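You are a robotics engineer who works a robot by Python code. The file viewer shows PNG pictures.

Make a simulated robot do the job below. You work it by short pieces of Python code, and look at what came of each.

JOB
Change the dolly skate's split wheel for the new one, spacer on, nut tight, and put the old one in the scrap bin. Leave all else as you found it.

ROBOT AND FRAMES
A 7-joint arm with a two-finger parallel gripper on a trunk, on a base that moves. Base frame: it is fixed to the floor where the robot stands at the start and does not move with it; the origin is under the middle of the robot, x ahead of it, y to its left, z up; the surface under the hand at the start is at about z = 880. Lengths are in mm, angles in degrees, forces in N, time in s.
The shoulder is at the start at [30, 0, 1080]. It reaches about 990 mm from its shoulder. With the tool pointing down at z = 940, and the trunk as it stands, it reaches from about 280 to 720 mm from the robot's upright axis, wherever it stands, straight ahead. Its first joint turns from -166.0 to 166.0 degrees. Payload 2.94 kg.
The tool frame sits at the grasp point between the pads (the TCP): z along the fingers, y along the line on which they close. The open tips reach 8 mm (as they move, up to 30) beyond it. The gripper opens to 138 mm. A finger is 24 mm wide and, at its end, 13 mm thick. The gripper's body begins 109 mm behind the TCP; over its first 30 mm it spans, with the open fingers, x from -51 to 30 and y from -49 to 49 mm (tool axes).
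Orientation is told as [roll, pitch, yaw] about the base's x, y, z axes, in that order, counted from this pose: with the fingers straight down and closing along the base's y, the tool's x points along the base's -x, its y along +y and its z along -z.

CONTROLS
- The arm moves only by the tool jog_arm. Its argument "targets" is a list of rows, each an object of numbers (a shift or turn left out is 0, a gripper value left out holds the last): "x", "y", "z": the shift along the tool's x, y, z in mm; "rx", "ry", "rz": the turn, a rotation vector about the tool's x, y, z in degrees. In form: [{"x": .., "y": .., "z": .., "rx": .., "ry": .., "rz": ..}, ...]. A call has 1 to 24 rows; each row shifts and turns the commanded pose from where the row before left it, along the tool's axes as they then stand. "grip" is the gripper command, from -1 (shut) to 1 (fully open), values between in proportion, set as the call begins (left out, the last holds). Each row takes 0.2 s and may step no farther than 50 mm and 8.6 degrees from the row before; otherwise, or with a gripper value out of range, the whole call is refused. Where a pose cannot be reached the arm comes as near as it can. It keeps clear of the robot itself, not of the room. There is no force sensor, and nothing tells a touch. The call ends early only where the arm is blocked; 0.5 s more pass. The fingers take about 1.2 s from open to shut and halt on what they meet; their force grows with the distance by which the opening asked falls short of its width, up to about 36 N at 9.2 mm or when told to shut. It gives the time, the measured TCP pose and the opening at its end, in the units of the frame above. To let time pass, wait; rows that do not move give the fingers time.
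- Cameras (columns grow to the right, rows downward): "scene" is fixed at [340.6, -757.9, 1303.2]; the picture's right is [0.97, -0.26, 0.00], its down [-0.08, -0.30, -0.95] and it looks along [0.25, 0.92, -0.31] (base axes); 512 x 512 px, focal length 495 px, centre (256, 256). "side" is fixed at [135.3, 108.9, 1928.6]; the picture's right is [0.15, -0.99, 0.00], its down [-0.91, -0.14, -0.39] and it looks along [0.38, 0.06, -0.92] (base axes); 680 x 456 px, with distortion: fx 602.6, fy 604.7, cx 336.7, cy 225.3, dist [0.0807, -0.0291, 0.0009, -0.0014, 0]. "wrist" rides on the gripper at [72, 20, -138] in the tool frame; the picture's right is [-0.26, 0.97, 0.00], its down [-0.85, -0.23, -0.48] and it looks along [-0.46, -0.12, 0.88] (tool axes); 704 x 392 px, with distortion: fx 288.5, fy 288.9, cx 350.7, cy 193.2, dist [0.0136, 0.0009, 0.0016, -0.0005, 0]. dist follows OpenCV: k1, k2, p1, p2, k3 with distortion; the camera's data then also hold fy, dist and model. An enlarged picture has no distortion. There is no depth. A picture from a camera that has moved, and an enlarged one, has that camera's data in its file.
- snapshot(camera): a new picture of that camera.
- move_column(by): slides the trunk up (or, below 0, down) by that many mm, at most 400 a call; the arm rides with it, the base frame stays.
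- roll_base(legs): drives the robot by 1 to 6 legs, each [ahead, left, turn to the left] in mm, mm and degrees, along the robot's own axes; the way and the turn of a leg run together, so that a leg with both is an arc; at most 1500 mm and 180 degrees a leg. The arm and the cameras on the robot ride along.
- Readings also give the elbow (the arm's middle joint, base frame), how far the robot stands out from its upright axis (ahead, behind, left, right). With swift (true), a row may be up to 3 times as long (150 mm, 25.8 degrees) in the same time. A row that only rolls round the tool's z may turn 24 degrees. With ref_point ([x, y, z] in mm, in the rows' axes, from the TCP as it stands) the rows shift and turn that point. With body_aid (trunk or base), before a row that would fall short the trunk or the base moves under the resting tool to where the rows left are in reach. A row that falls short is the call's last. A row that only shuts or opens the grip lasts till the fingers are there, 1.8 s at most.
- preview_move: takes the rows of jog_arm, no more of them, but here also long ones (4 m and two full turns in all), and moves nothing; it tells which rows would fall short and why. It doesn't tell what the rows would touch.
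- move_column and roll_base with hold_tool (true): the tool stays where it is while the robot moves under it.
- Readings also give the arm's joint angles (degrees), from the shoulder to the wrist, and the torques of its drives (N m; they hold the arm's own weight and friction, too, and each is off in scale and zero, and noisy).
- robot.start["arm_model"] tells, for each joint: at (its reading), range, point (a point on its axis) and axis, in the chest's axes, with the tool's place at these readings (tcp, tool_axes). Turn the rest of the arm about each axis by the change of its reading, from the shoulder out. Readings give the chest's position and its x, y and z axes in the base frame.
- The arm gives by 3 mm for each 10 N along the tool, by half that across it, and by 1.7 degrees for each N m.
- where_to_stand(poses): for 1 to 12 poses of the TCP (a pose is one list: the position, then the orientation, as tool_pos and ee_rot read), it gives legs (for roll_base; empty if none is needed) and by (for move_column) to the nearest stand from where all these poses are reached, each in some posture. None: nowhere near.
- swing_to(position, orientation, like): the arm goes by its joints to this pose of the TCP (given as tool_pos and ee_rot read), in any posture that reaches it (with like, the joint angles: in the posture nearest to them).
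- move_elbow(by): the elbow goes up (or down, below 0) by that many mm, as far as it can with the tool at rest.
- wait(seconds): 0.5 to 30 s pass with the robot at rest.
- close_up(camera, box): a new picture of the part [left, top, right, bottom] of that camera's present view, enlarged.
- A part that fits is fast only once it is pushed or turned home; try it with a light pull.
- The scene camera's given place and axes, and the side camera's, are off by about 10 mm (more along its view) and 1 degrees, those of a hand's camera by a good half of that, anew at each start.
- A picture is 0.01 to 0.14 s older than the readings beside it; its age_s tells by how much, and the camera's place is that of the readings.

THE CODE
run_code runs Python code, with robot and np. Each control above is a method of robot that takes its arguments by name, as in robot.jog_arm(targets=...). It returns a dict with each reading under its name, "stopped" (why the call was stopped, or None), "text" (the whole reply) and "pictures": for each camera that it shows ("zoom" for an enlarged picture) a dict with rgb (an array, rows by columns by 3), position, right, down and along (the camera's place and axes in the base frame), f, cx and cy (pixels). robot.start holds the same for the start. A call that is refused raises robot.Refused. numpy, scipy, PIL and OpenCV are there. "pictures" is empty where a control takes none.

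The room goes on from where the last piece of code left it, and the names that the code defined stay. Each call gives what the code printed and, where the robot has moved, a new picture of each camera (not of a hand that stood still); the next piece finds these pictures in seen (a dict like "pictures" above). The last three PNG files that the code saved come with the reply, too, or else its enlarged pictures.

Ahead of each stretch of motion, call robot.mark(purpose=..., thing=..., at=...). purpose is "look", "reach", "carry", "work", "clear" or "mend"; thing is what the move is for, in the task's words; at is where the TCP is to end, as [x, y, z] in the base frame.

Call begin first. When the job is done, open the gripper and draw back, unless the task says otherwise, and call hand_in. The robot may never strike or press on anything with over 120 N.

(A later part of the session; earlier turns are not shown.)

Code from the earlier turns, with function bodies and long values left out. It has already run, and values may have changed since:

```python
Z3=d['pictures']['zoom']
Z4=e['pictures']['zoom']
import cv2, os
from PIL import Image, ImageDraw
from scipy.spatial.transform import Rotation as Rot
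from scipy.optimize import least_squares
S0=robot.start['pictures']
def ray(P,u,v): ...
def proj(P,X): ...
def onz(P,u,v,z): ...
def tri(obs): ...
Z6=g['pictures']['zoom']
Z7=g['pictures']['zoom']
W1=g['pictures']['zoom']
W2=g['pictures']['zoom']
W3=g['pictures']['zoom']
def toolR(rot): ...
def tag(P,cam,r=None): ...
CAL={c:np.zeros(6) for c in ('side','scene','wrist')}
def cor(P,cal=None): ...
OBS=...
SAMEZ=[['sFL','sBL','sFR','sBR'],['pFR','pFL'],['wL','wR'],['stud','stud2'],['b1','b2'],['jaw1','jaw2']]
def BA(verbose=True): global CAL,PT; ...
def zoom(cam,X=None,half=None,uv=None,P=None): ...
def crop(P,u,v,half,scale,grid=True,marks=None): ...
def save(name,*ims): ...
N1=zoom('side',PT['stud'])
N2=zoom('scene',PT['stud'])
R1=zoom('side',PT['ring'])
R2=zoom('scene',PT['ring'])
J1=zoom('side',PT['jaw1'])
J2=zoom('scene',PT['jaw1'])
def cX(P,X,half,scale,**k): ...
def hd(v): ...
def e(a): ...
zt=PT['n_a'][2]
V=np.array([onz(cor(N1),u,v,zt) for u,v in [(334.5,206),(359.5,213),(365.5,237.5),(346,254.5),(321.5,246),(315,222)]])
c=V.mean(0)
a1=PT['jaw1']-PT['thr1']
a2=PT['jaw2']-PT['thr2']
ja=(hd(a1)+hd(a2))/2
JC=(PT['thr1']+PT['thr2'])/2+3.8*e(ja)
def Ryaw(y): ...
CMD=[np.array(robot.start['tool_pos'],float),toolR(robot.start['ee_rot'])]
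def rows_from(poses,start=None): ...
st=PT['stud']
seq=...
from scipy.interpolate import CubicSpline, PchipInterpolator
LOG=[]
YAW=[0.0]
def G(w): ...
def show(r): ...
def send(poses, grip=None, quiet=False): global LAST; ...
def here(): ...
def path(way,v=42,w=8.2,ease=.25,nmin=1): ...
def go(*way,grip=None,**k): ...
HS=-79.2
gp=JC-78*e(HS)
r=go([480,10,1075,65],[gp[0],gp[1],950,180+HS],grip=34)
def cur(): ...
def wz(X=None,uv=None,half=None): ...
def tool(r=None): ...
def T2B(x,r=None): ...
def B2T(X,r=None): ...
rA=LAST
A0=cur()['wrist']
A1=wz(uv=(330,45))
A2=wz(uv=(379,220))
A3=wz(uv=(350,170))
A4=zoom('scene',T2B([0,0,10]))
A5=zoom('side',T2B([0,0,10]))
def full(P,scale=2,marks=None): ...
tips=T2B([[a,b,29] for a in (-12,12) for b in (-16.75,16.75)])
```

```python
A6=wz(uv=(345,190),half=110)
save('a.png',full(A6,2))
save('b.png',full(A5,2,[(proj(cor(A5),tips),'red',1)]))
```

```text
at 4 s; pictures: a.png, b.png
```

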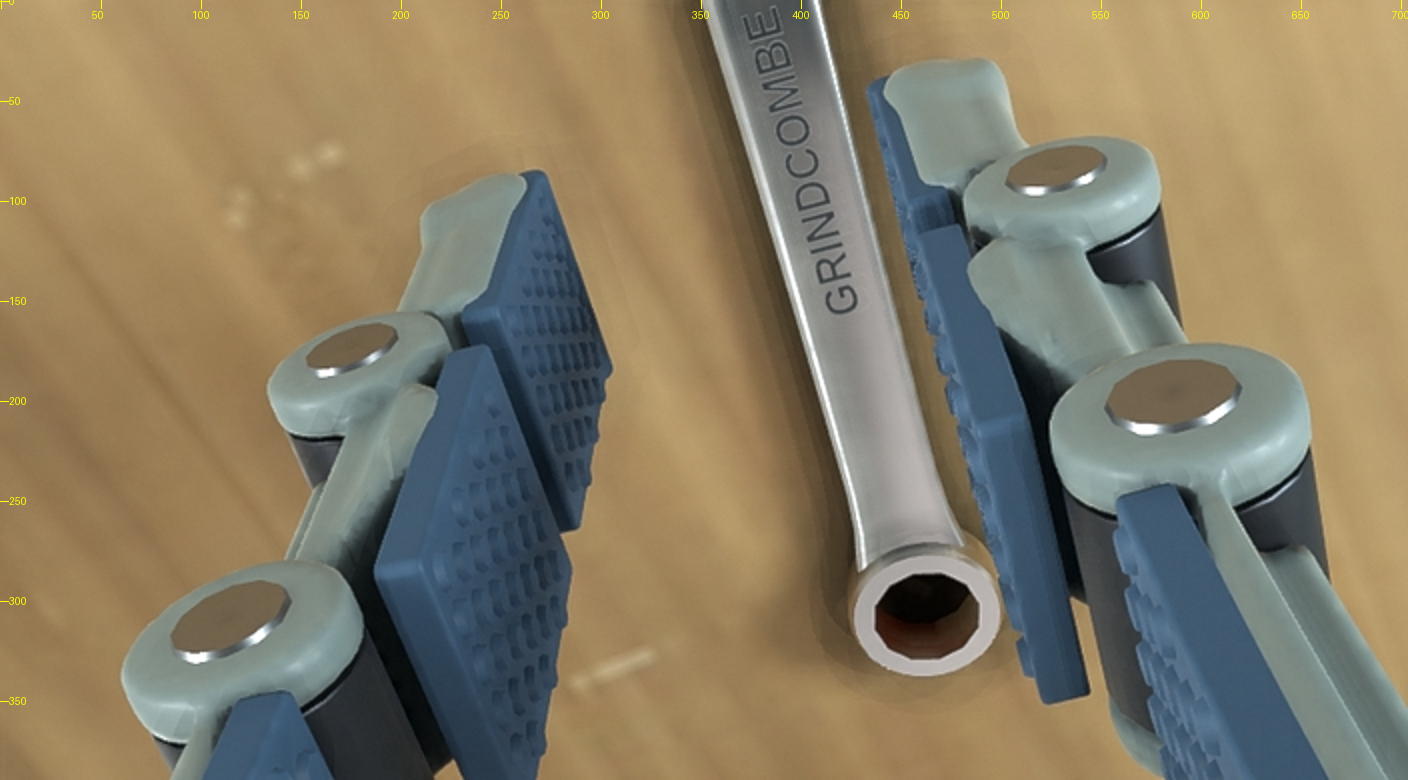

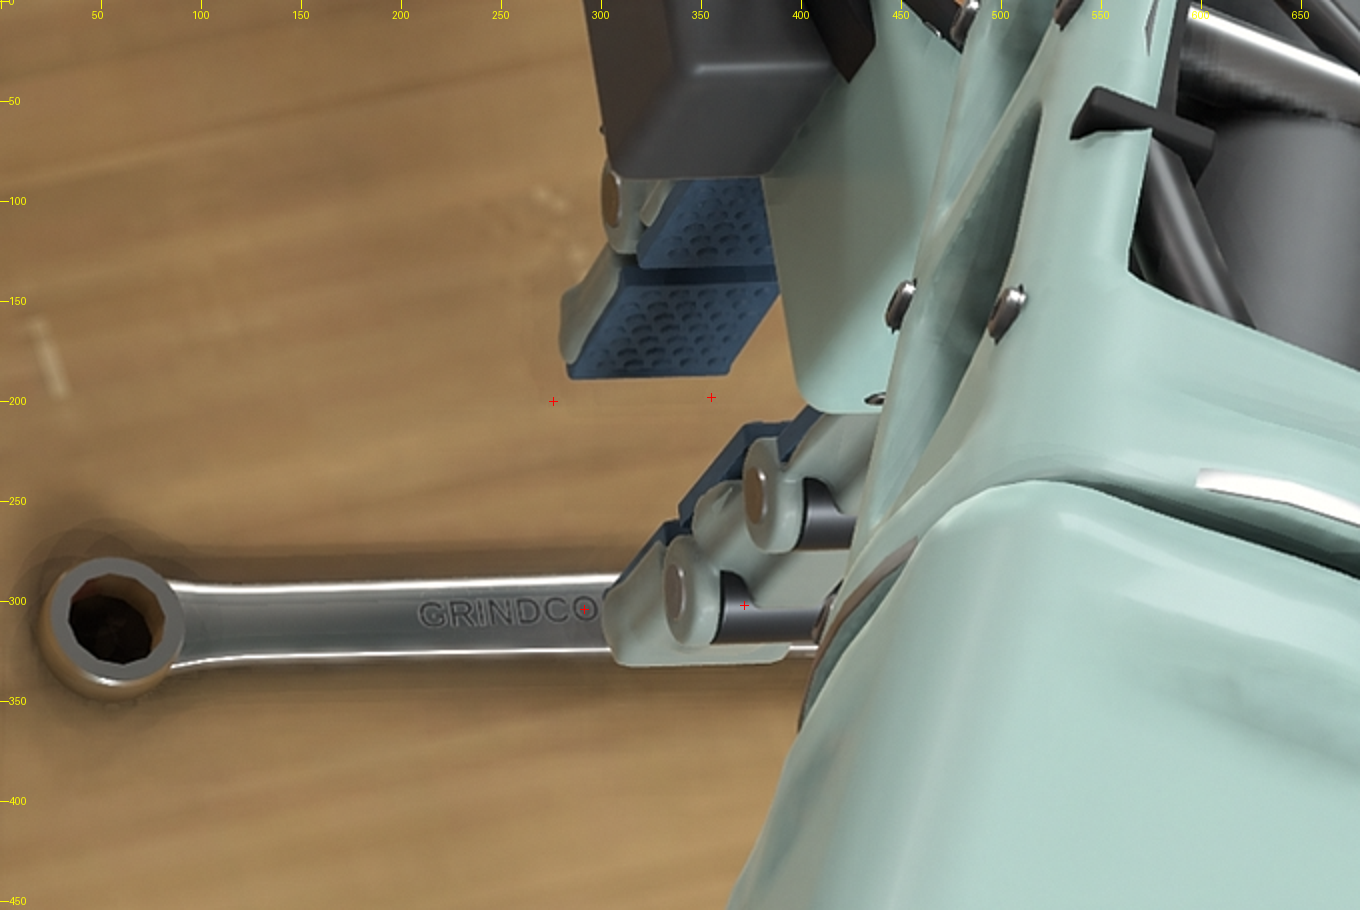

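```python
FR={'0':robot.start,'A':rA}
for z in (W1,W2,W3,S0['wrist'],Z6): z['fr']='0'
for z in (A0,A1,A2,A3,A4,A5,A6): z['fr']='A'
OBS['ring']+= [(A2,357.5,226.5),(A4,97.5,313.5),(A5,57.5,308.5)]
OBS['thr1']+= [(A1,298,238.5)];OBS['thr2']+=[(A1,402,167.5)]
OBS['jaw1']+= [(A1,226,120,.8)];OBS['jaw2']+=[(A1,333,40,.6)]
OBS['sBR']+=[(A4,97,63.5)]
OBS['stud'][2]=(W3,510,335,1.5)
# tool points: group -> prior (x, y beyond half opening, z), sigma
TG={'tip34':([11.7,-.5,29.5],[.4,1,1.5]),'k1':([16,12,-5],[5,5,10]),'k2':([16,12,-50],[5,5,10]),'tip138':([11.7,-.5,8],[.4,1,1])}
TO=[('tip34',1,-1,A3,172,110,.5),('tip34',-1,-1,A3,236,296,.5),('tip34',1,1,A3,476,30,.5),
('tip34',1,-1,A4,364,340,.5),('tip34',-1,-1,A4,309,295,.5),('tip34',1,1,A4,241,377,.7),
('tip34',-1,-1,A5,285,188,.5),('tip34',1,-1,A5,364,186,.5),
('k1',1,1,A4,199.5,256.5,.2),('k1',1,-1,A4,417.5,198,.2),('k1',1,1,A6,527.5,83,.2),('k1',1,-1,A6,175.5,173,.2),('k1',-1,1,A5,336.5,296,.4),('k1',1,1,A3,651,105.5,.2),
('k2',1,1,A4,199,103,.2),('k2',1,-1,A4,427.5,47,.2),('k2',1,1,A6,586,196,.2),('k2',1,-1,A6,115,308,.2),('k2',-1,1,A5,377,247,.4),
('tip138',1,-1,W3,398,60,.6),('tip138',-1,-1,W3,445,153,.6),('tip138',1,1,W2,292,219,.8),('tip138',-1,1,W2,297,285,.8)]
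FE={}
def cor(P,cal=None,fe=None):
    cal=CAL if cal is None else cal;fe=FE if fe is None else fe
    d=cal[P['cam']]
    R=np.stack([P['right'],P['down'],P['along']],1).astype(float)
    U,_,Vt=np.linalg.svd(R);R=U@Vt
    Q={k:v for k,v in P.items() if k!='rgb'}
    pos=np.array(P['position'])+R@d[:3];R2=R@Rot.from_rotvec(np.radians(d[3:])).as_matrix()
    if P['cam']=='wrist' and P.get('fr') in fe:
        f=fe[P['fr']];p=np.array(FR[P['fr']]['tool_pos']);E=Rot.from_rotvec(np.radians(f[3:])).as_matrix()
        pos=p+f[:3]+E@(pos-p);R2=E@R2
    Q['position']=pos;Q['right'],Q['down'],Q['along']=R2.T
    return Q
def BA(verbose=True,only=None):
    global CAL,PT,FE,TP
    names=list(OBS);cams=['side','scene','wrist'];frs=list(FR);tg=list(TG)
    x0=np.concatenate([CAL[c] for c in cams]+[FE.get(f,np.zeros(6)) for f in frs]+[TG[g][0] for g in tg]+[tri([(cor(P),u,v) for P,u,v,*_ in OBS[n]])[0] for n in names])
    sig={'side':[7,7,12,.8,.8,.8],'scene':[7,7,12,.8,.8,.8],'wrist':[4,4,6,.5,.5,.5]}
    i1=18+6*len(frs);i2=i1+3*len(tg);TR={f:tool(FR[f]) for f in frs}
    def un(x): return {c:x[6*i:6*i+6] for i,c in enumerate(cams)},dict(zip(frs,x[18:i1].reshape(-1,6))),dict(zip(tg,x[i1:i2].reshape(-1,3))),dict(zip(names,x[i2:].reshape(-1,3)))
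    def res(x,rep=False):
        cal,fe,tp,pts=un(x)
        r=[cal[c]/sig[c] for c in cams]+[fe[f]/[.4,.4,.4,.12,.12,.12] for f in frs]+[(tp[g]-TG[g][0])/TG[g][1] for g in tg];cache={}
        def one(n,P,X,u,v,s):
            if id(P) not in cache: cache[id(P)]=cor(P,cal,fe)
            Q=cache[id(P)];dist=np.linalg.norm(X-Q['position']);e_=proj(Q,X)-[u,v];sp=np.hypot(.8,s*Q['f']/dist);r.append(e_/sp)
            if rep and np.linalg.norm(e_/sp)>2: print('  ',n,P['cam'],P.get('fr'),u,v,'mm',e_*dist/Q['f'])
        for n in names:
            for P,u,v,*s in OBS[n]: one(n,P,pts[n],u,v,s[0] if s else .3)
        for g,sx,sy,P,u,v,s in TO:
            f=P['fr'];p,R=TR[f];t=tp[g];E=Rot.from_rotvec(np.radians(fe[f][3:])).as_matrix()
            one(g,P,p+fe[f][:3]+E@R@[sx*t[0],sy*(t[1]+FR[f]['grip_width']/2),t[2]],u,v,s)
        for g in SAMEZ:
            z=np.array([pts[n][2] for n in g]);r.append((z-z.mean())/0.3)
        return np.concatenate(r)
    s=least_squares(res,x0,loss='soft_l1',f_scale=2,max_nfev=40)
    CAL,FE,TP,PT=un(s.x)
    sd=np.sqrt(np.diag(np.linalg.inv(s.jac.T@s.jac)));SD=un(sd)
    if verbose:
        res(s.x,True);print(CAL,s.cost);print(SD[0]);print(FE);print(TP,SD[2])
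        for n in (only or names): print(n,PT[n],SD[3][n])
BA()
```

```text
b1 wrist 0 664 299 mm [ 0.22 -1.72]
   b2 wrist 0 212 341 mm [-0.52 -2.01]
   tip138 wrist 0 398 60 mm [-1.51 -0.16]
   tip138 wrist 0 292 219 mm [-2.14  0.43]
   tip138 wrist 0 297 285 mm [-1.89 -0.09]
{'side': array([-2.24, -2.09, -0.19,  0.65,  0.37, -0.27]), 'scene': array([-12.87,  -6.92,   9.05,   0.53,  -0.62,   0.71]), 'wrist': array([ 0.82,  4.46, -7.57, -0.1 ,  0.24,  0.39])} 39.40571039657992
{'side': array([2.96, 3.75, 2.03, 0.2 , 0.14, 0.11]), 'scene': array([2.34, 2.47, 3.39, 0.15, 0.14, 0.16]), 'wrist': array([0.38, 0.69, 1.13, 0.17, 0.13, 0.12])}
{'0': array([-0.03,  0.  , -0.13,  0.07,  0.06, -0.04]), 'A': array([ 0.05, -0.03,  0.11,  0.05, -0.01,  0.05])}
{'tip34': array([11.91,  0.6 , 30.45]), 'k1': array([13.76, 13.84, -6.01]), 'k2': array([ 13.88,  14.82, -46.02]), 'tip138': array([11.72, -0.65,  7.94])} {'tip34': array([0.2 , 0.23, 1.01]), 'k1': array([0.3 , 0.2 , 1.06]), 'k2': array([0.39, 0.23, 1.07]), 'tip138': array([0.28, 0.58, 0.87])}
stud [496.4  149.76 959.63] [0.73 0.67 1.24]
stud2 [437.47 298.21 959.38] [1.   0.77 1.27]
sFL [384.36 345.18 902.37] [1.05 0.85 1.23]
sBL [468.55 377.47 902.3 ] [1.17 0.89 1.23]
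sFR [513.66  13.07 902.33] [0.67 0.67 1.2 ]
sBR [597.4   46.1  902.28] [0.6  0.69 1.19]
pFR [505.63  31.12 905.75] [0.6  0.59 1.18]
pFL [391.05 327.37 905.8 ] [1.   0.83 1.24]
wL [ 484.51  363.19 1002.56] [1.18 0.81 1.35]
wR [ 600.27   67.28 1002.61] [0.76 0.79 1.32]
b1 [481.38 240.18 970.64] [0.85 0.7  1.24]
b2 [539.65  91.34 970.49] [0.64 0.64 1.22]
ring [559.   -69.93 887.09] [0.46 0.47 1.13]
jaw1 [ 599.7  -222.94  883.28] [0.59 0.67 1.22]
jaw2 [ 587.36 -230.02  883.56] [0.57 0.66 1.22]
new [283.29 624.02 909.69] [1.44 2.11 2.93]
tabR [ 550.45 -425.83  873.32] [2.08 2.92 3.45]
n_a [490.49 154.14 956.93] [0.73 0.67 1.19]
n_b [489.13 146.81 956.88] [0.73 0.67 1.19]
n_c [494.95 142.09 956.95] [0.72 0.66 1.19]
n_d [502.03 144.85 956.9 ] [0.72 0.67 1.19]
thr1 [ 593.56 -211.28  883.57] [0.54 0.6  1.21]
thr2 [ 581.4  -217.38  883.55] [0.53 0.62 1.21]
at 4 s; pictures: none, as the robot has not moved
```

```python
TG['tip34']=([11.7,0,29.6],[.4,1,.4])
TO=[t if t[0]!='tip138' else t[:6]+(1.5,) for t in TO]
BA(only=['stud','ring','thr1','thr2','pFR','sFR','n_a'])
# table height from board's corner
top=onz(cor(Z7),299,400,PT['sFR'][2]-1.5);o,d=ray(cor(Z7),300,430);t=np.linalg.norm((top-o)[:2])/np.linalg.norm(d[:2]);print('board',top,(o+d*t))
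ja=-64.0
JC=(PT['thr1']+PT['thr2'])/2+3.8*e(ja)
C=[]
for P,pts in ((A6,[(352.5,410,0),(366,421,50),(379.5,432,100),(393,443,150),(406,454,200)]),):
    for a,b,v in pts:
        p,q=onz(cor(P),a,v,882),onz(cor(P),b,v,882);C.append((p+q)/2);print(B2T(p),B2T(q),B2T(C[-1]))
print('jaw',JC,B2T(JC),'ring',B2T(PT['ring']),hd(JC-PT['ring']),hd(C[0]-C[-1]), hd(C[0]-PT['ring']))
a1=onz(cor(A1),226,120,883.4)-onz(cor(A1),298,238.5,883.4);a2=onz(cor(A1),333,40,883.4)-onz(cor(A1),402,167.5,883.4);print(hd(a1),hd(a2))
```

```text
b1 wrist 0 664 299 mm [ 0.21 -1.71]
   b2 wrist 0 212 341 mm [-0.6  -1.96]
{'side': array([-2.11, -2.42, -1.14,  0.65,  0.36, -0.26]), 'scene': array([-13.12,  -7.55,   8.69,   0.53,  -0.6 ,   0.7 ]), 'wrist': array([ 0.75,  4.93, -8.24, -0.07,  0.3 ,  0.37])} 33.16989060561626
{'side': array([2.97, 3.75, 1.96, 0.2 , 0.14, 0.11]), 'scene': array([2.33, 2.41, 3.42, 0.15, 0.14, 0.16]), 'wrist': array([0.38, 0.62, 0.94, 0.17, 0.13, 0.12])}
{'0': array([-0.06, -0.04, -0.1 ,  0.04,  0.05, -0.07]), 'A': array([ 0.08,  0.01,  0.08,  0.04, -0.01,  0.04])}
{'tip34': array([11.9 ,  0.57, 29.72]), 'k1': array([13.65, 13.88, -6.64]), 'k2': array([ 13.76,  14.84, -46.67]), 'tip138': array([11.72, -0.21,  7.69])} {'tip34': array([0.2 , 0.23, 0.4 ]), 'k1': array([0.31, 0.2 , 0.62]), 'k2': array([0.39, 0.23, 0.68]), 'tip138': array([0.36, 0.71, 0.86])}
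stud [496.38 149.84 960.31] [0.73 0.67 0.93]
ring [558.93 -69.91 887.79] [0.46 0.47 0.72]
thr1 [ 593.5  -211.27  884.24] [0.54 0.6  0.79]
thr2 [ 581.34 -217.37  884.21] [0.54 0.62 0.78]
pFR [505.61  31.22 906.39] [0.6  0.6  0.82]
sFR [513.62  13.12 903.01] [0.67 0.67 0.84]
n_a [490.47 154.22 957.62] [0.74 0.68 0.88]
board [500.25  -5.27 901.51] [500.42  -5.31 881.31]
[14.05  0.12 68.53] [10.39 13.36 68.52] [12.22  6.74 68.53]
[ 1.16 -0.1  68.6 ] [-2.44 12.91 68.59] [-0.64  6.4  68.59]
[-12.45  -0.34  68.67] [-15.99  12.44  68.66] [-14.22   6.05  68.66]
[-26.85  -0.58  68.74] [-30.33  11.94  68.74] [-28.59   5.68  68.74]
[-42.08  -0.97  68.82] [-45.53  11.41  68.82] [-43.81   5.22  68.82]
jaw [ 589.09 -217.73  884.23] [74.26  4.43 65.98] ring [-76.6    6.61  63.2 ] -78.4703443659217 -80.85535043655308 -79.37823850030144
-62.650393328828855 -64.0624583239069
at 4 s; pictures: none, as the robot has not moved
```

```python
from scipy.ndimage import map_coordinates, gaussian_filter
def rect(P,c,z,half,res,ang=0,half2=None):
    # top view: picture up = heading ang, picture right = ang-90
    half2=half2 or half
    a=np.arange(-half,half+1e-6,res);b=np.arange(-half2,half2+1e-6,res)
    X=np.r_[c[:2],z]+b[None,:,None]*e(ang-90)-a[:,None,None]*e(ang)
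    uv=proj(cor(P),X.reshape(-1,3)).reshape(len(a),len(b),2).astype(np.float32)
    return cv2.remap(P['rgb'],uv[...,0],uv[...,1],cv2.INTER_CUBIC)
def gridim(arr,res,step=5,col=(255,255,0),full=False):
    im=Image.fromarray(arr);d=ImageDraw.Draw(im);H,W=arr.shape[:2];cx,cy=(W-1)/2,(H-1)/2
    n=int(max(H,W)*res/step/2)+1
    for i in range(-n,n+1):
        x=cx+i*step/res;y=cy+i*step/res
        d.text((x-6,0),str(i*step),fill=col);d.text((0,y-5),str(-i*step),fill=col)
        for j in range(-n,n+1):
            y=cy+j*step/res;k=3 if (i or j) else 9;d.line([x-k,y,x+k,y],fill=col);d.line([x,y-k,x,y+k],fill=col)
    return im
c0=np.array([577.,-143,0])
save('a.png',*[gridim(rect(P,c0,z,95,.2,-79.2,45),.2,10) for P,z in ((A0,884.5),(A6,884.5),(Z3,884.5))])
c1=np.array([640.,-150,0])
ims=[rect(P,c1,880,40,.2,-79.2) for P in (A6,A4,Z4,Z3)]
save('b.png',*[gridim(np.clip((i.astype(float)-np.median(i,axis=(0,1)))*3+128,0,255).astype(np.uint8),.2,10) for i in ims])
```

```text
at 4 s; pictures: a.png, b.png
```

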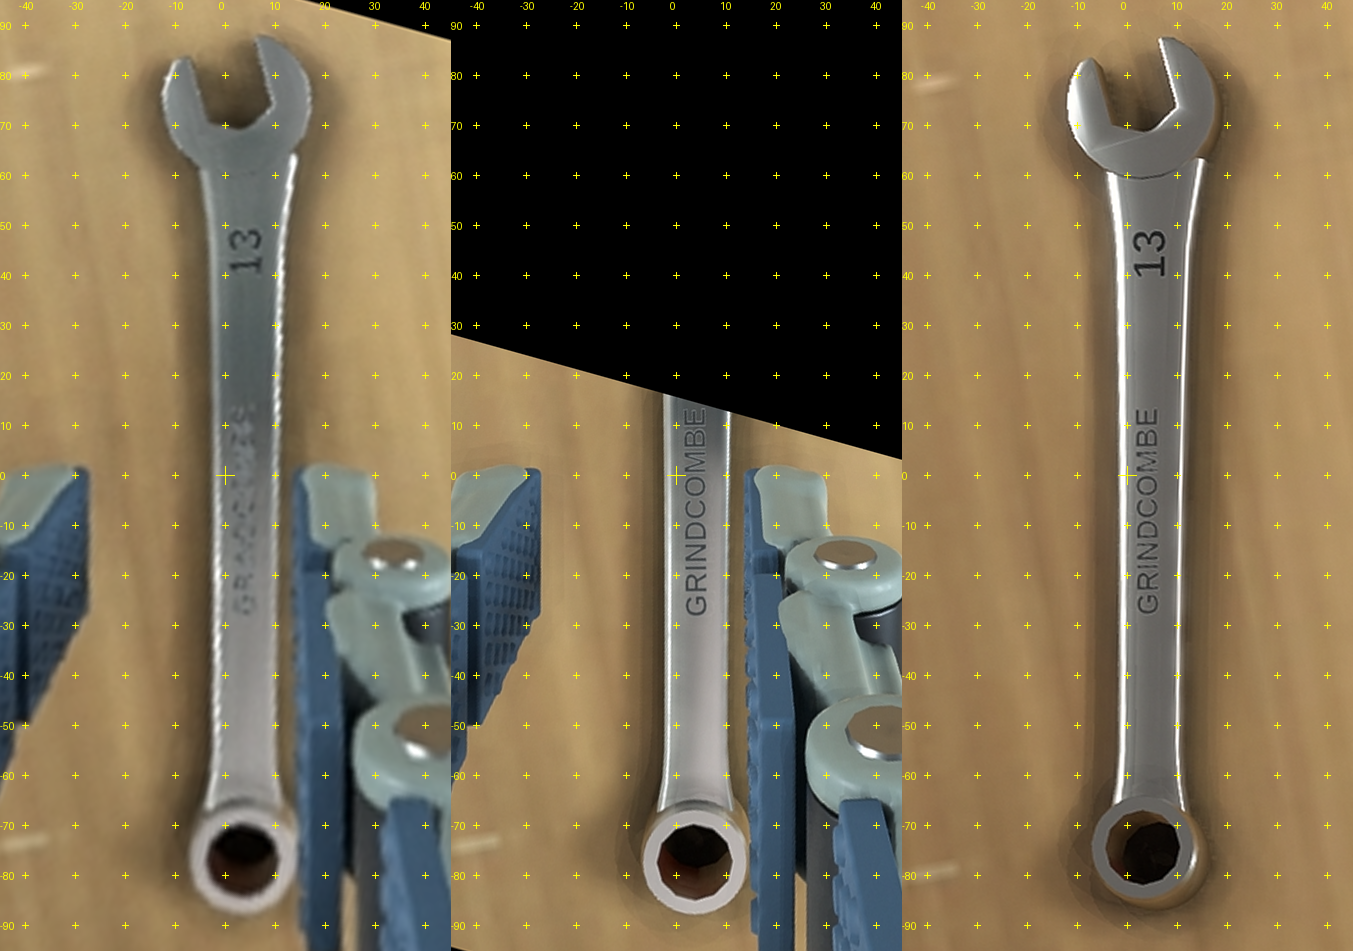

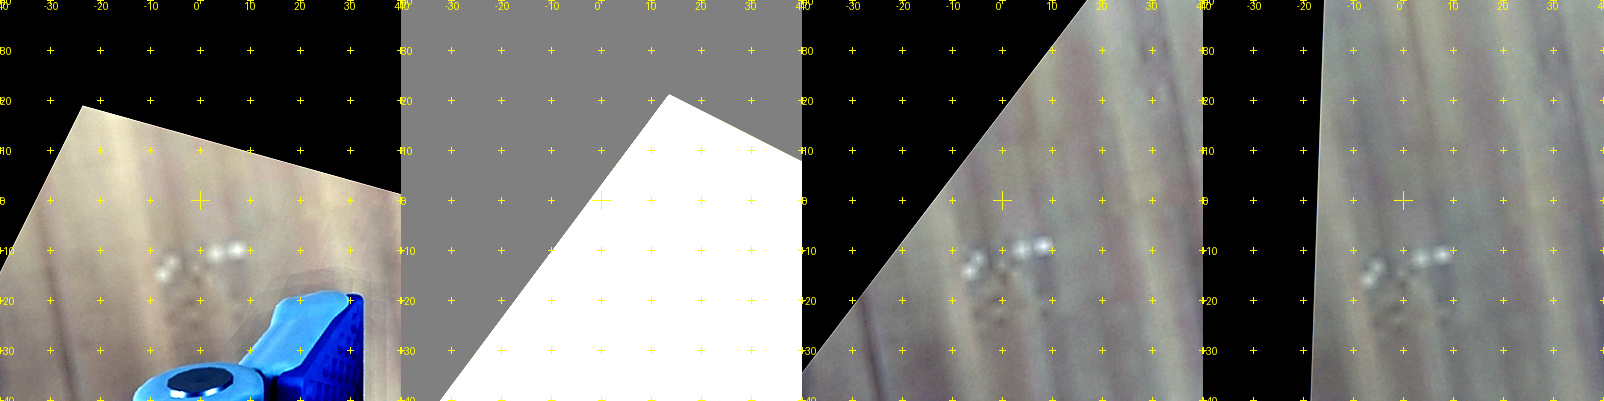

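```python
ZT=879.2
gp=c0+4.3*e(-169.2)-3*e(-79.2);SPG=np.r_[gp[:2],909.4,100.3]
robot.mark(purpose='reach',thing='spanner',at=[float(a) for a in SPG[:3]])
r=go([gp[0],gp[1],928,100.3],SPG,v=14)
r=send([here()],grip=0)
rB=LAST
B1=zoom('scene',T2B([0,0,20]));B2=wz(uv=(320,40))
save('a.png',full(B1,2))
```

```text
t 5.1 pos [572.8, -141.4, 908.8] rot [-0.1, -0.2, 100.2] w 33.5 stopped None
   cmd [ 572.21 -140.86  909.4 ] 100.3 q [13.9, 37.9, -1.2, 84.9, 1.2, 57.2, -115.7] tau [0.53, -19.41, 0.38, -6.95, 0.06, -0.05, -0.09] chest 1079.2
t 5.8 pos [573.0, -140.2, 911.1] rot [-0.1, -0.3, 100.2] w 13.5 stopped None
   cmd [ 572.21 -140.86  909.4 ] 100.3 q [13.9, 37.9, -1.2, 84.8, 1.2, 57.3, -115.7] tau [0.02, -19.59, 0.4, -7.75, 0.02, 0.01, -0.09] chest 1079.2
at 6 s; pictures: scene, wrist, side, a.png
```

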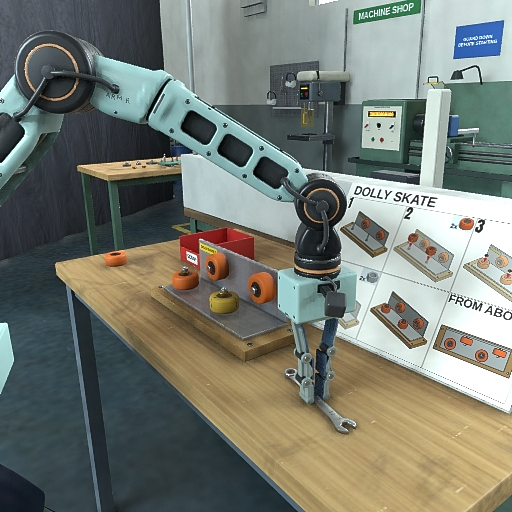

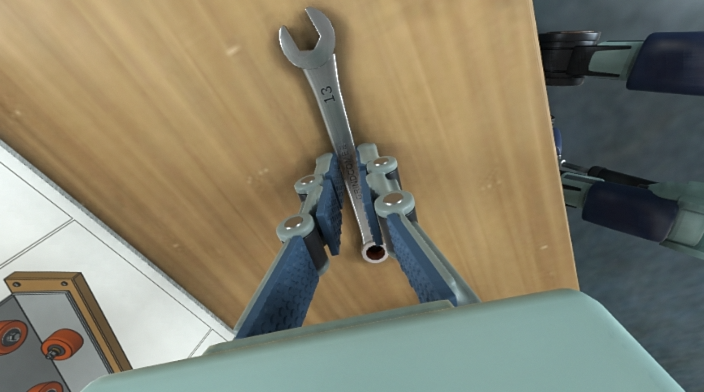

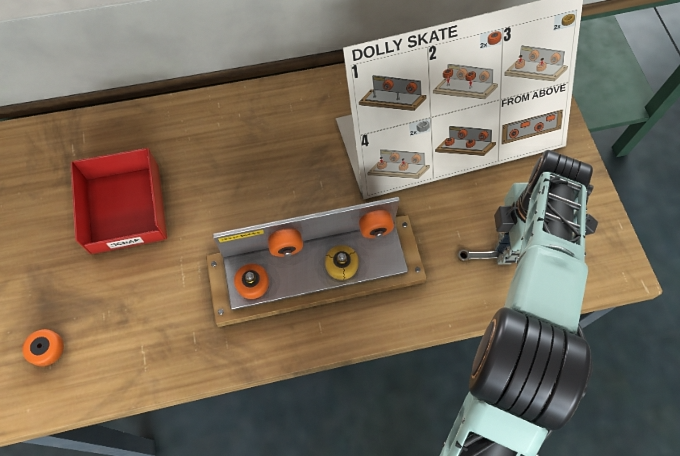

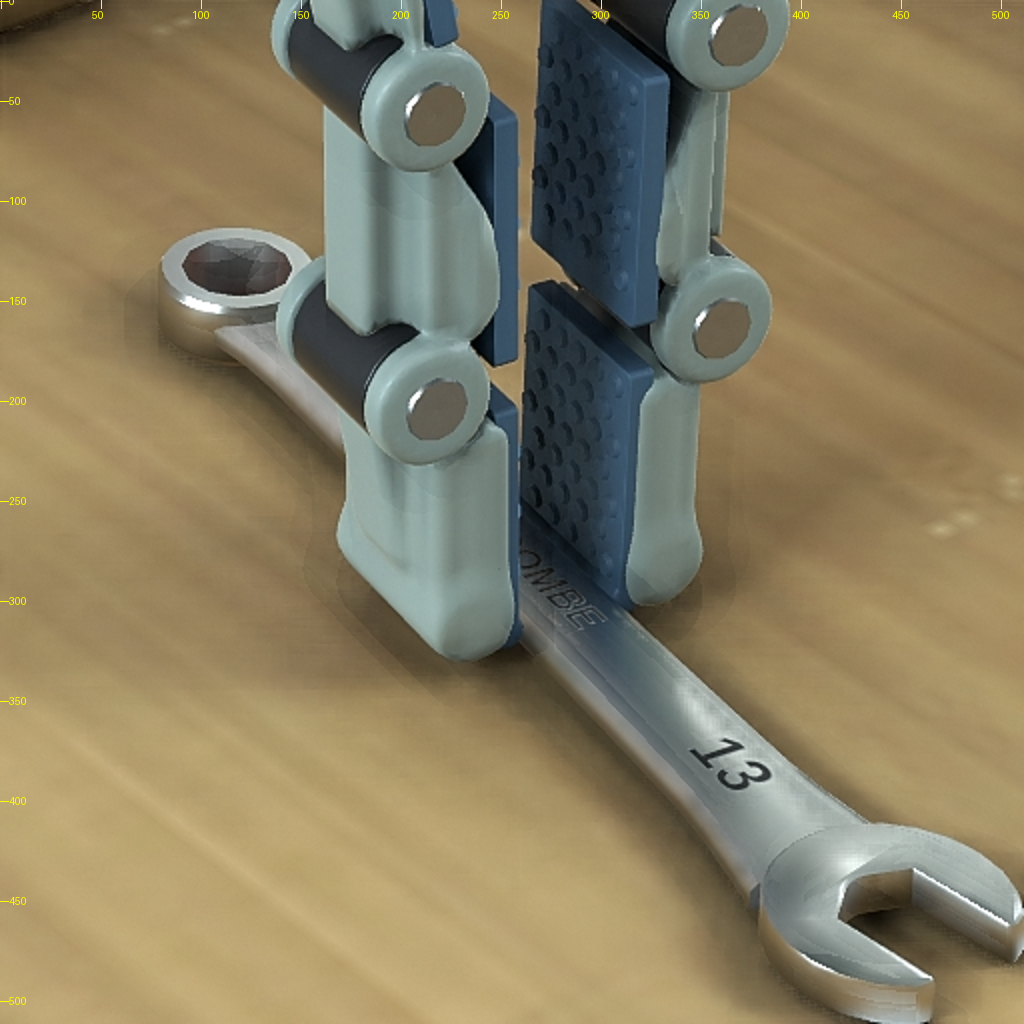

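```python
B3=wz(uv=(345,200),half=110)
FR['B']=rB
for z in (B1,B2,B3): z['fr']='B'
save('a.png',full(B3,2));save('b.png',full(B2,2))
for sy,(u,v) in ((1,(218,204)),(-1,(361,163))):
    X=T2B([13.7,sy*(13.9+6.75),-6.6]);print(proj(cor(B1),X),(u,v))
print(proj(cor(B1),[PT['ring'],PT['thr1'],PT['thr2']]))
print(proj(cor(B2),[PT['thr1'],PT['thr2']]))
```

```text
[214.12 210.03] (218, 204)
[359.93 168.91] (361, 163)
[[112.47 134.7 ]
 [451.87 435.41]
 [413.7  460.67]]
[[221.99 242.46]
 [345.96 151.67]]
at 6 s; pictures: a.png, b.png
```

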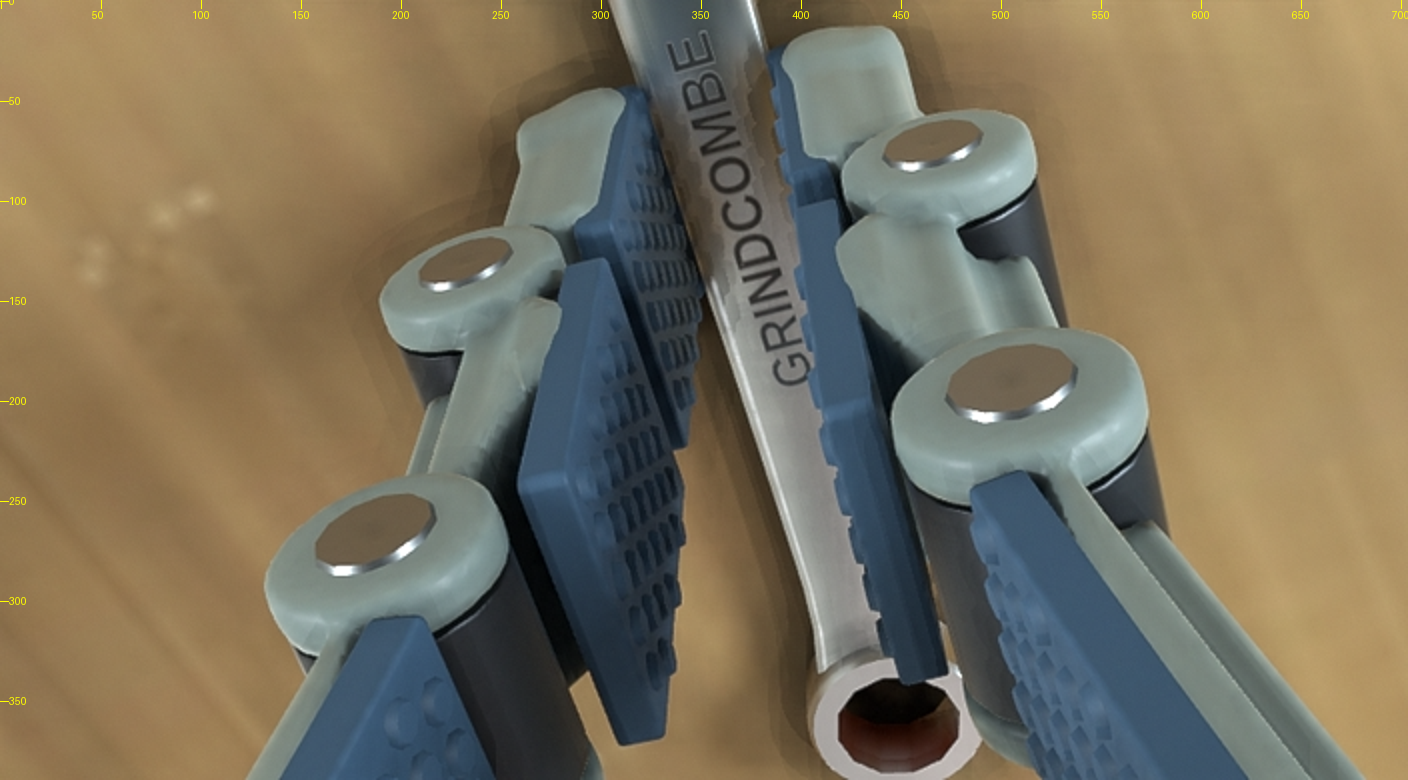

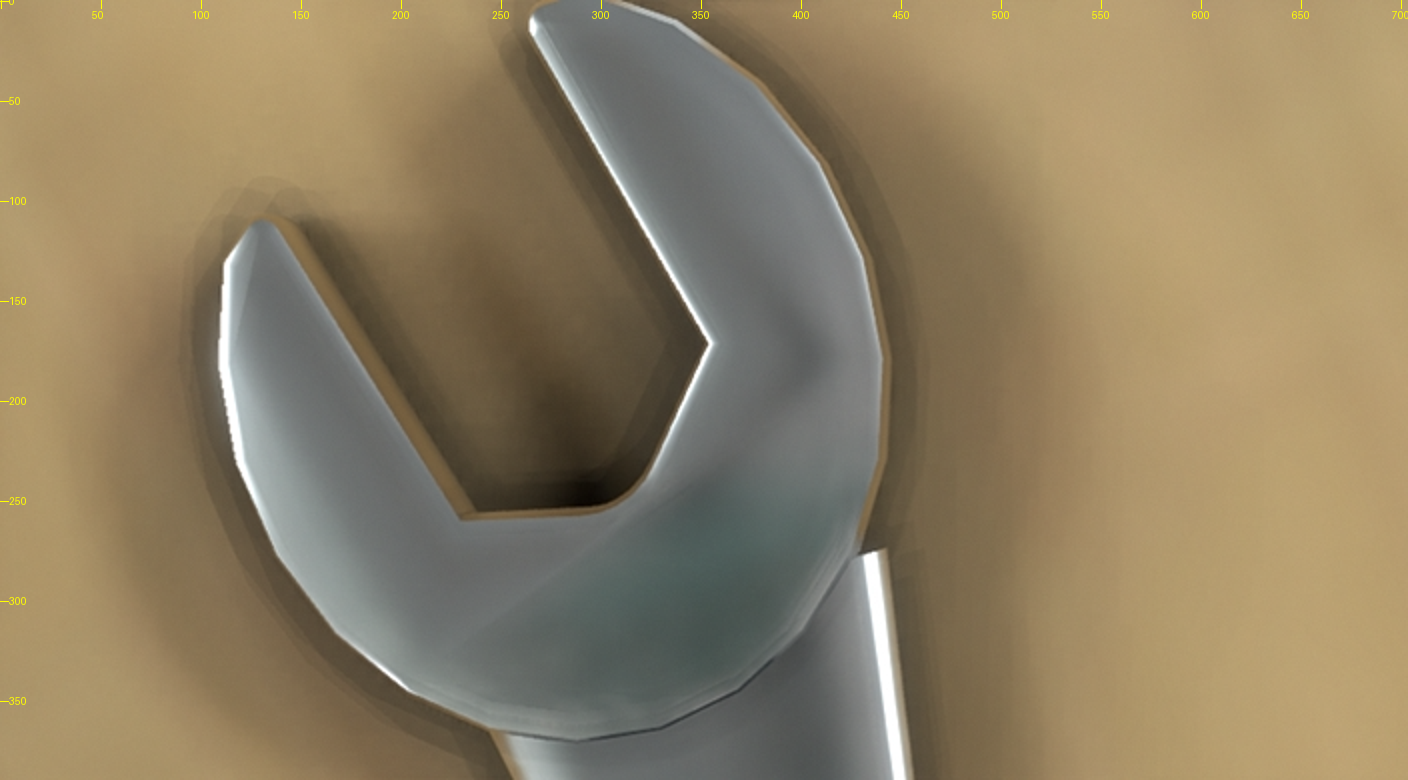

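```python
import inspect
TG['k1b']=([13.7,13.9,-7],[.3,2,5]);TG['k2b']=([13.7,14.8,-47],[.3,2,5])
TO+=[('k1b',1,1,B1,218.5,204.5,.2),('k1b',1,-1,B1,361,163.5,.2),('k1b',1,1,B3,466,70.5,.2),('k1b',1,-1,B3,232.5,130,.2),
('k2b',1,1,B1,217.5,57,.2),('k2b',1,-1,B1,369.5,17,.2),('k2b',1,1,B3,505.5,189.5,.2),('k2b',1,-1,B3,187,264.5,.2)]
OBS['scr1']=[(A6,165,76.5),(B3,99,99.5),(B1,470,264),(A4,456,444),(Z4,424,216.5),(Z3,333,70)]
print(proj(cor(Z4),onz(cor(A6),165,76.5,879.2)),proj(cor(Z3),onz(cor(A6),165,76.5,879.2)),proj(cor(A4),onz(cor(A6),165,76.5,879.2)),proj(cor(B1),onz(cor(A6),165,76.5,879.2)))
OBS['thr1B']=[(B2,230,259),(B1,456,434.5)];OBS['thr2B']=[(B2,356,171),(B1,418.5,458)];OBS['ringB']=[(B3,449,362),(B1,118,133.5)]
FSIG=np.array([.7,.7,.7,.12,.12,.12])
def BA(verbose=True,only=None):
    global CAL,PT,FE,TP
    names=list(OBS);cams=['side','scene','wrist'];frs=list(FR);tg=list(TG)
    x0=np.concatenate([CAL[c] for c in cams]+[FE.get(f,np.zeros(6)) for f in frs]+[TG[g][0] for g in tg]+[tri([(cor(P),u,v) for P,u,v,*_ in OBS[n]])[0] for n in names])
    sig={'side':[7,7,12,.8,.8,.8],'scene':[7,7,12,.8,.8,.8],'wrist':[4,4,6,.5,.5,.5]}
    i1=18+6*len(frs);i2=i1+3*len(tg);TR={f:tool(FR[f]) for f in frs}
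    def un(x): return {c:x[6*i:6*i+6] for i,c in enumerate(cams)},dict(zip(frs,x[18:i1].reshape(-1,6))),dict(zip(tg,x[i1:i2].reshape(-1,3))),dict(zip(names,x[i2:].reshape(-1,3)))
    def res(x,rep=False):
        cal,fe,tp,pts=un(x)
        r=[cal[c]/sig[c] for c in cams]+[fe[f]/FSIG for f in frs]+[(tp[g]-TG[g][0])/TG[g][1] for g in tg];cache={}
        def one(n,P,X,u,v,s):
            if id(P) not in cache: cache[id(P)]=cor(P,cal,fe)
            Q=cache[id(P)];dist=np.linalg.norm(X-Q['position']);e_=proj(Q,X)-[u,v];sp=np.hypot(.8,s*Q['f']/dist);r.append(e_/sp)
            if rep and np.linalg.norm(e_/sp)>2: print('  ',n,P['cam'],P.get('fr'),u,v,'mm',e_*dist/Q['f'])
        for n in names:
            for P,u,v,*s in OBS[n]: one(n,P,pts[n],u,v,s[0] if s else .3)
        for g,sx,sy,P,u,v,s in TO:
            f=P['fr'];p,R=TR[f];t=tp[g];E=Rot.from_rotvec(np.radians(fe[f][3:])).as_matrix()
            one(g,P,p+fe[f][:3]+E@R@[sx*t[0],sy*(t[1]+FR[f]['grip_width']/2),t[2]],u,v,s)
        for g in SAMEZ:
            z=np.array([pts[n][2] for n in g]);r.append((z-z.mean())/0.3)
        return np.concatenate(r)
    s=least_squares(res,x0,loss='soft_l1',f_scale=2,max_nfev=25)
    CAL,FE,TP,PT=un(s.x)
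    sd=np.sqrt(np.diag(np.linalg.inv(s.jac.T@s.jac)));SD=un(sd)
    if verbose:
        res(s.x,True);print(CAL,s.cost);print(FE);print(TP)
        for n in (only or names): print(n,PT[n],SD[3][n])
BA(only=['stud','ring','ringB','thr1','thr1B','thr2','thr2B','scr1','sFR'])
print('k1b height',T2B(TP['k1b']*[0,0,1])[2]+FE['B'][2],'tip below k1',TP['tip34'][2]-TP['k1'][2])
save('a.png',crop(B1,285,290,60,8))
```

```text
[424.13 217.62] [334.62  68.79] [456.56 443.35] [470.96 263.85]
   wL scene None 170 83 mm [ 1.41 -0.44]
   b1 wrist 0 664 299 mm [ 0.34 -1.74]
   b2 wrist 0 212 341 mm [-0.46 -1.97]
{'side': array([-4.54, -4.02, -0.43,  0.56,  0.47, -0.3 ]), 'scene': array([-10.63,  -9.15,  10.46,   0.43,  -0.75,   0.89]), 'wrist': array([-0.28,  4.17, -8.24, -0.24,  0.49,  0.37])} 54.58599190699098
{'0': array([-0.32,  0.03, -0.57,  0.02,  0.09, -0.11]), 'A': array([-0.32,  0.27,  0.22,  0.15,  0.01,  0.04]), 'B': array([ 0.75, -0.44,  0.24, -0.06, -0.07,  0.03])}
{'tip34': array([11.95,  0.76, 29.71]), 'k1': array([14.35, 13.6 , -7.25]), 'k2': array([ 14.72,  14.59, -47.33]), 'tip138': array([11.72, -0.19,  7.85]), 'k1b': array([13.11, 13.4 , -8.1 ]), 'k2b': array([ 13.28,  14.39, -48.06])}
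stud [496.31 150.3  960.34] [0.78 0.77 0.98]
ring [558.73 -69.5  888.  ] [0.56 0.58 0.79]
ringB [560.18 -69.32 888.12] [0.65 1.26 1.18]
thr1 [ 593.35 -210.91  884.61] [0.65 0.72 0.84]
thr1B [ 594.37 -210.52  884.37] [0.67 0.76 0.91]
thr2 [ 581.23 -217.    884.6 ] [0.65 0.73 0.83]
thr2B [ 582.15 -216.51  884.78] [0.67 0.76 0.9 ]
scr1 [ 630.73 -140.63  879.07] [0.65 0.64 0.84]
sFR [513.51  13.57 903.09] [0.73 0.75 0.9 ]
k1b height 919.4361279430407 tip below k1 36.95813693433854
at 6 s; pictures: a.png
```

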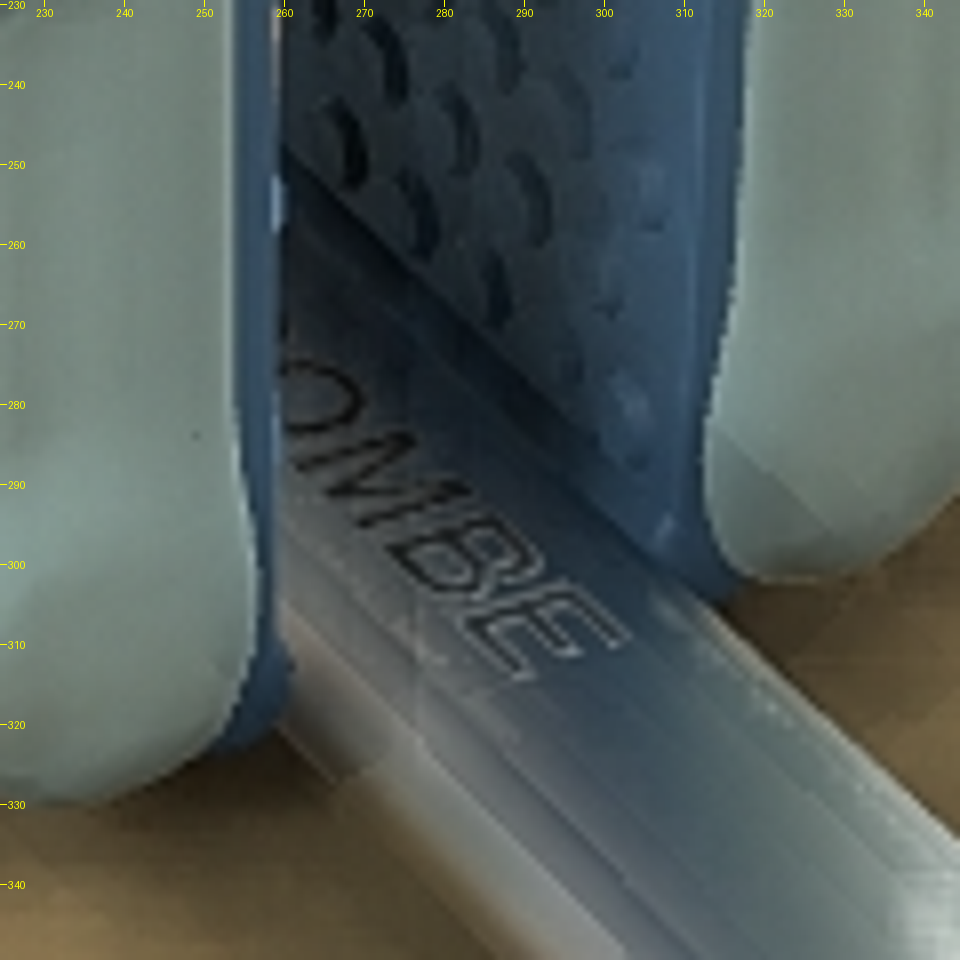

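```python
SPG=np.array([573.0,-140.7,906.5,100.3])
robot.mark(purpose='mend',thing='spanner',at=[float(a) for a in SPG[:3]])
r=send([here(),SPG],grip=20)
r=send([here()],grip=0)
rC=LAST
C1=zoom('scene',T2B([0,0,20]));C2=wz(uv=(320,40))
save('a.png',full(C1,2),crop(C1,285,290,60,8))
```

```text
t 6.7 pos [573.3, -141.0, 909.1] rot [-0.1, -0.2, 100.2] w 19.7 stopped None
   cmd [ 573.  -140.7  906.5] 100.3 q [13.9, 38.0, -1.2, 84.9, 1.2, 57.0, -115.7] tau [-0.24, -17.03, 0.33, -6.69, -0.02, -0.15, 0.03] chest 1079.2
t 7.5 pos [572.2, -140.0, 908.0] rot [0.0, -0.1, 100.2] w 13.5 stopped None
   cmd [ 573.  -140.7  906.5] 100.3 q [13.8, 38.0, -1.2, 85.0, 1.1, 57.0, -115.6] tau [-0.45, -17.77, 0.77, -6.67, 0.23, -0.46, -0.06] chest 1079.2
at 8 s; pictures: scene, wrist, side, a.png
```

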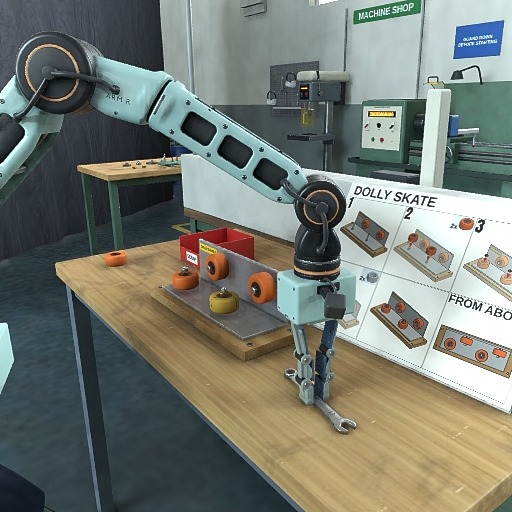

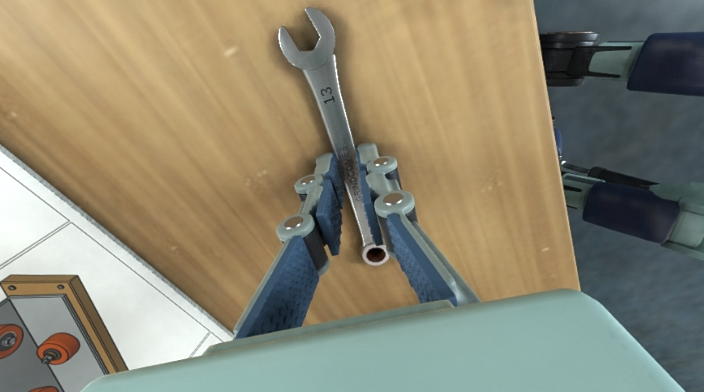

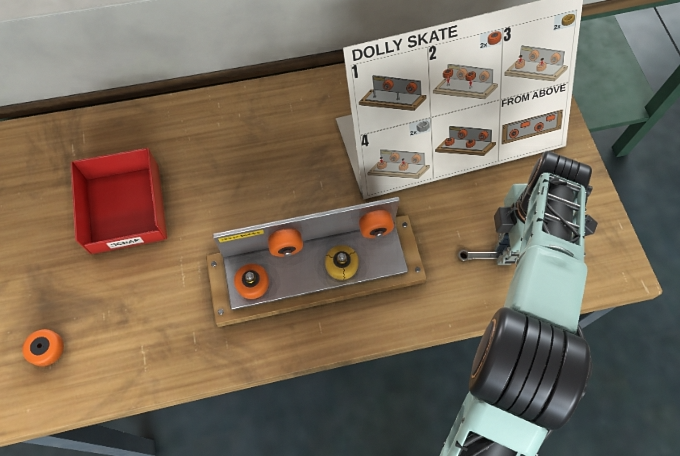

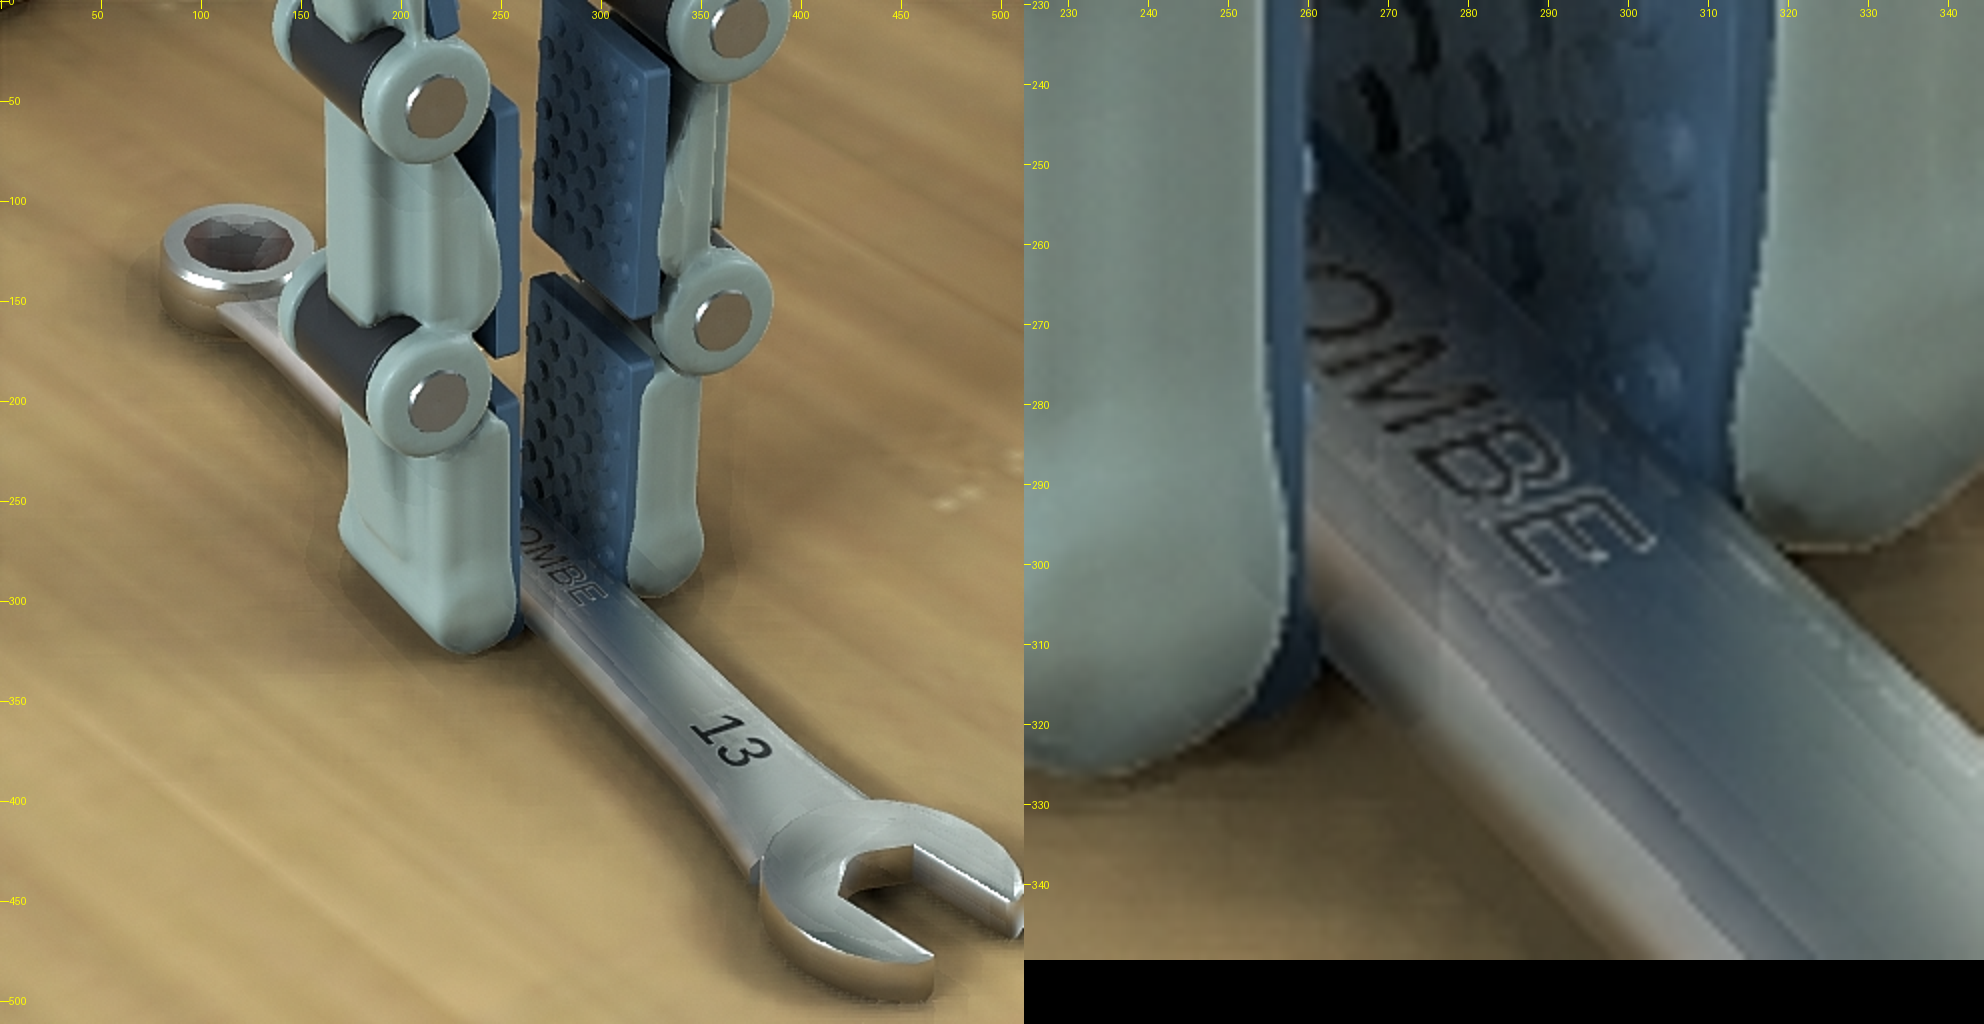

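```python
def camT(P):
    # wrist camera in the tool frame (exact, independent of reading noise)
    Q=cor(dict(P,fr=None));p,R=tool(FR[P['fr']])
    Q['position']=(Q['position']-p)@R
    for k in ('right','down','along'): Q[k]=Q[k]@R
    return Q
def onzT(Q,u,v,z):
    o,d=ray(Q,u,v);return o+d*(z-o[2])/d[2]
FR['C']=rC;C1['fr']=C2['fr']='C'
zB=911.1+.24-884.6
Q=camT(B2);t1,t2,j1,j2=[onzT(Q,u,v,zB) for u,v in ((230,259),(356,171),(137,112),(266,17))]
print(t1,t2,j1,j2,hd(j1-t1),hd(j2-t2),hd(t2-t1)-90,np.linalg.norm(t2-t1))
jaT=-15.4;JT=(t1+t2)/2+3.8*e(jaT);JT[2]=zB-2.5;print('jaw centre in tool',JT)
NUT=np.array([496.2,150.1,957.6]);NA=21.5
def spanner_pose(axis,centre,ztop):
    yaw=180+axis+jaT
    return np.r_[(np.r_[centre[:2],ztop]-Ryaw(yaw)@JT),yaw]
H=spanner_pose(NA,NUT-15*e(NA),968);print(H)
print(proj(camT(C2),(NUT-H[:3])@Ryaw(H[3])),proj(camT(dict(A0)),(NUT-H[:3])@Ryaw(H[3])))
robot.mark(purpose='carry',thing='spanner',at=[float(a) for a in H[:3]])
r=go([568,-135,945,101],[500,-55,995,130],[420,95,1003,175],H,v=38)
rD=LAST;FR['D']=rD
D1=zoom('scene',NUT+[-10,0,0]);D2=wz(uv=(305,30));D1['fr']=D2['fr']='D'
save('a.png',full(D1,2));save('b.png',full(D2,2))
```

```text
[72.5  -7.74 26.74] [76.16  5.44 26.74] [ 85.51 -11.59  26.74] [89.2   1.63 26.74] -16.47509731821347 -16.311266545739784 -15.526534591857626 13.68354425354801
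jaw centre in tool [78.   -2.16 24.24]
[404.92 134.17 992.24 186.1 ]
[177.45  31.88] [293.72  10.54]
t 10.7 pos [405.0, 133.8, 991.3] rot [-0.2, 0.1, -173.9] w 13.5 stopped None
   cmd [404.92 134.17 992.24] 186.1 q [0.6, 9.4, 21.9, 115.1, -3.8, 56.0, -162.9] tau [0.25, -11.61, 1.16, -7.17, 0.12, -0.09, -0.04] chest 1079.4
at 11 s; pictures: scene, wrist, side, a.png, b.png
```

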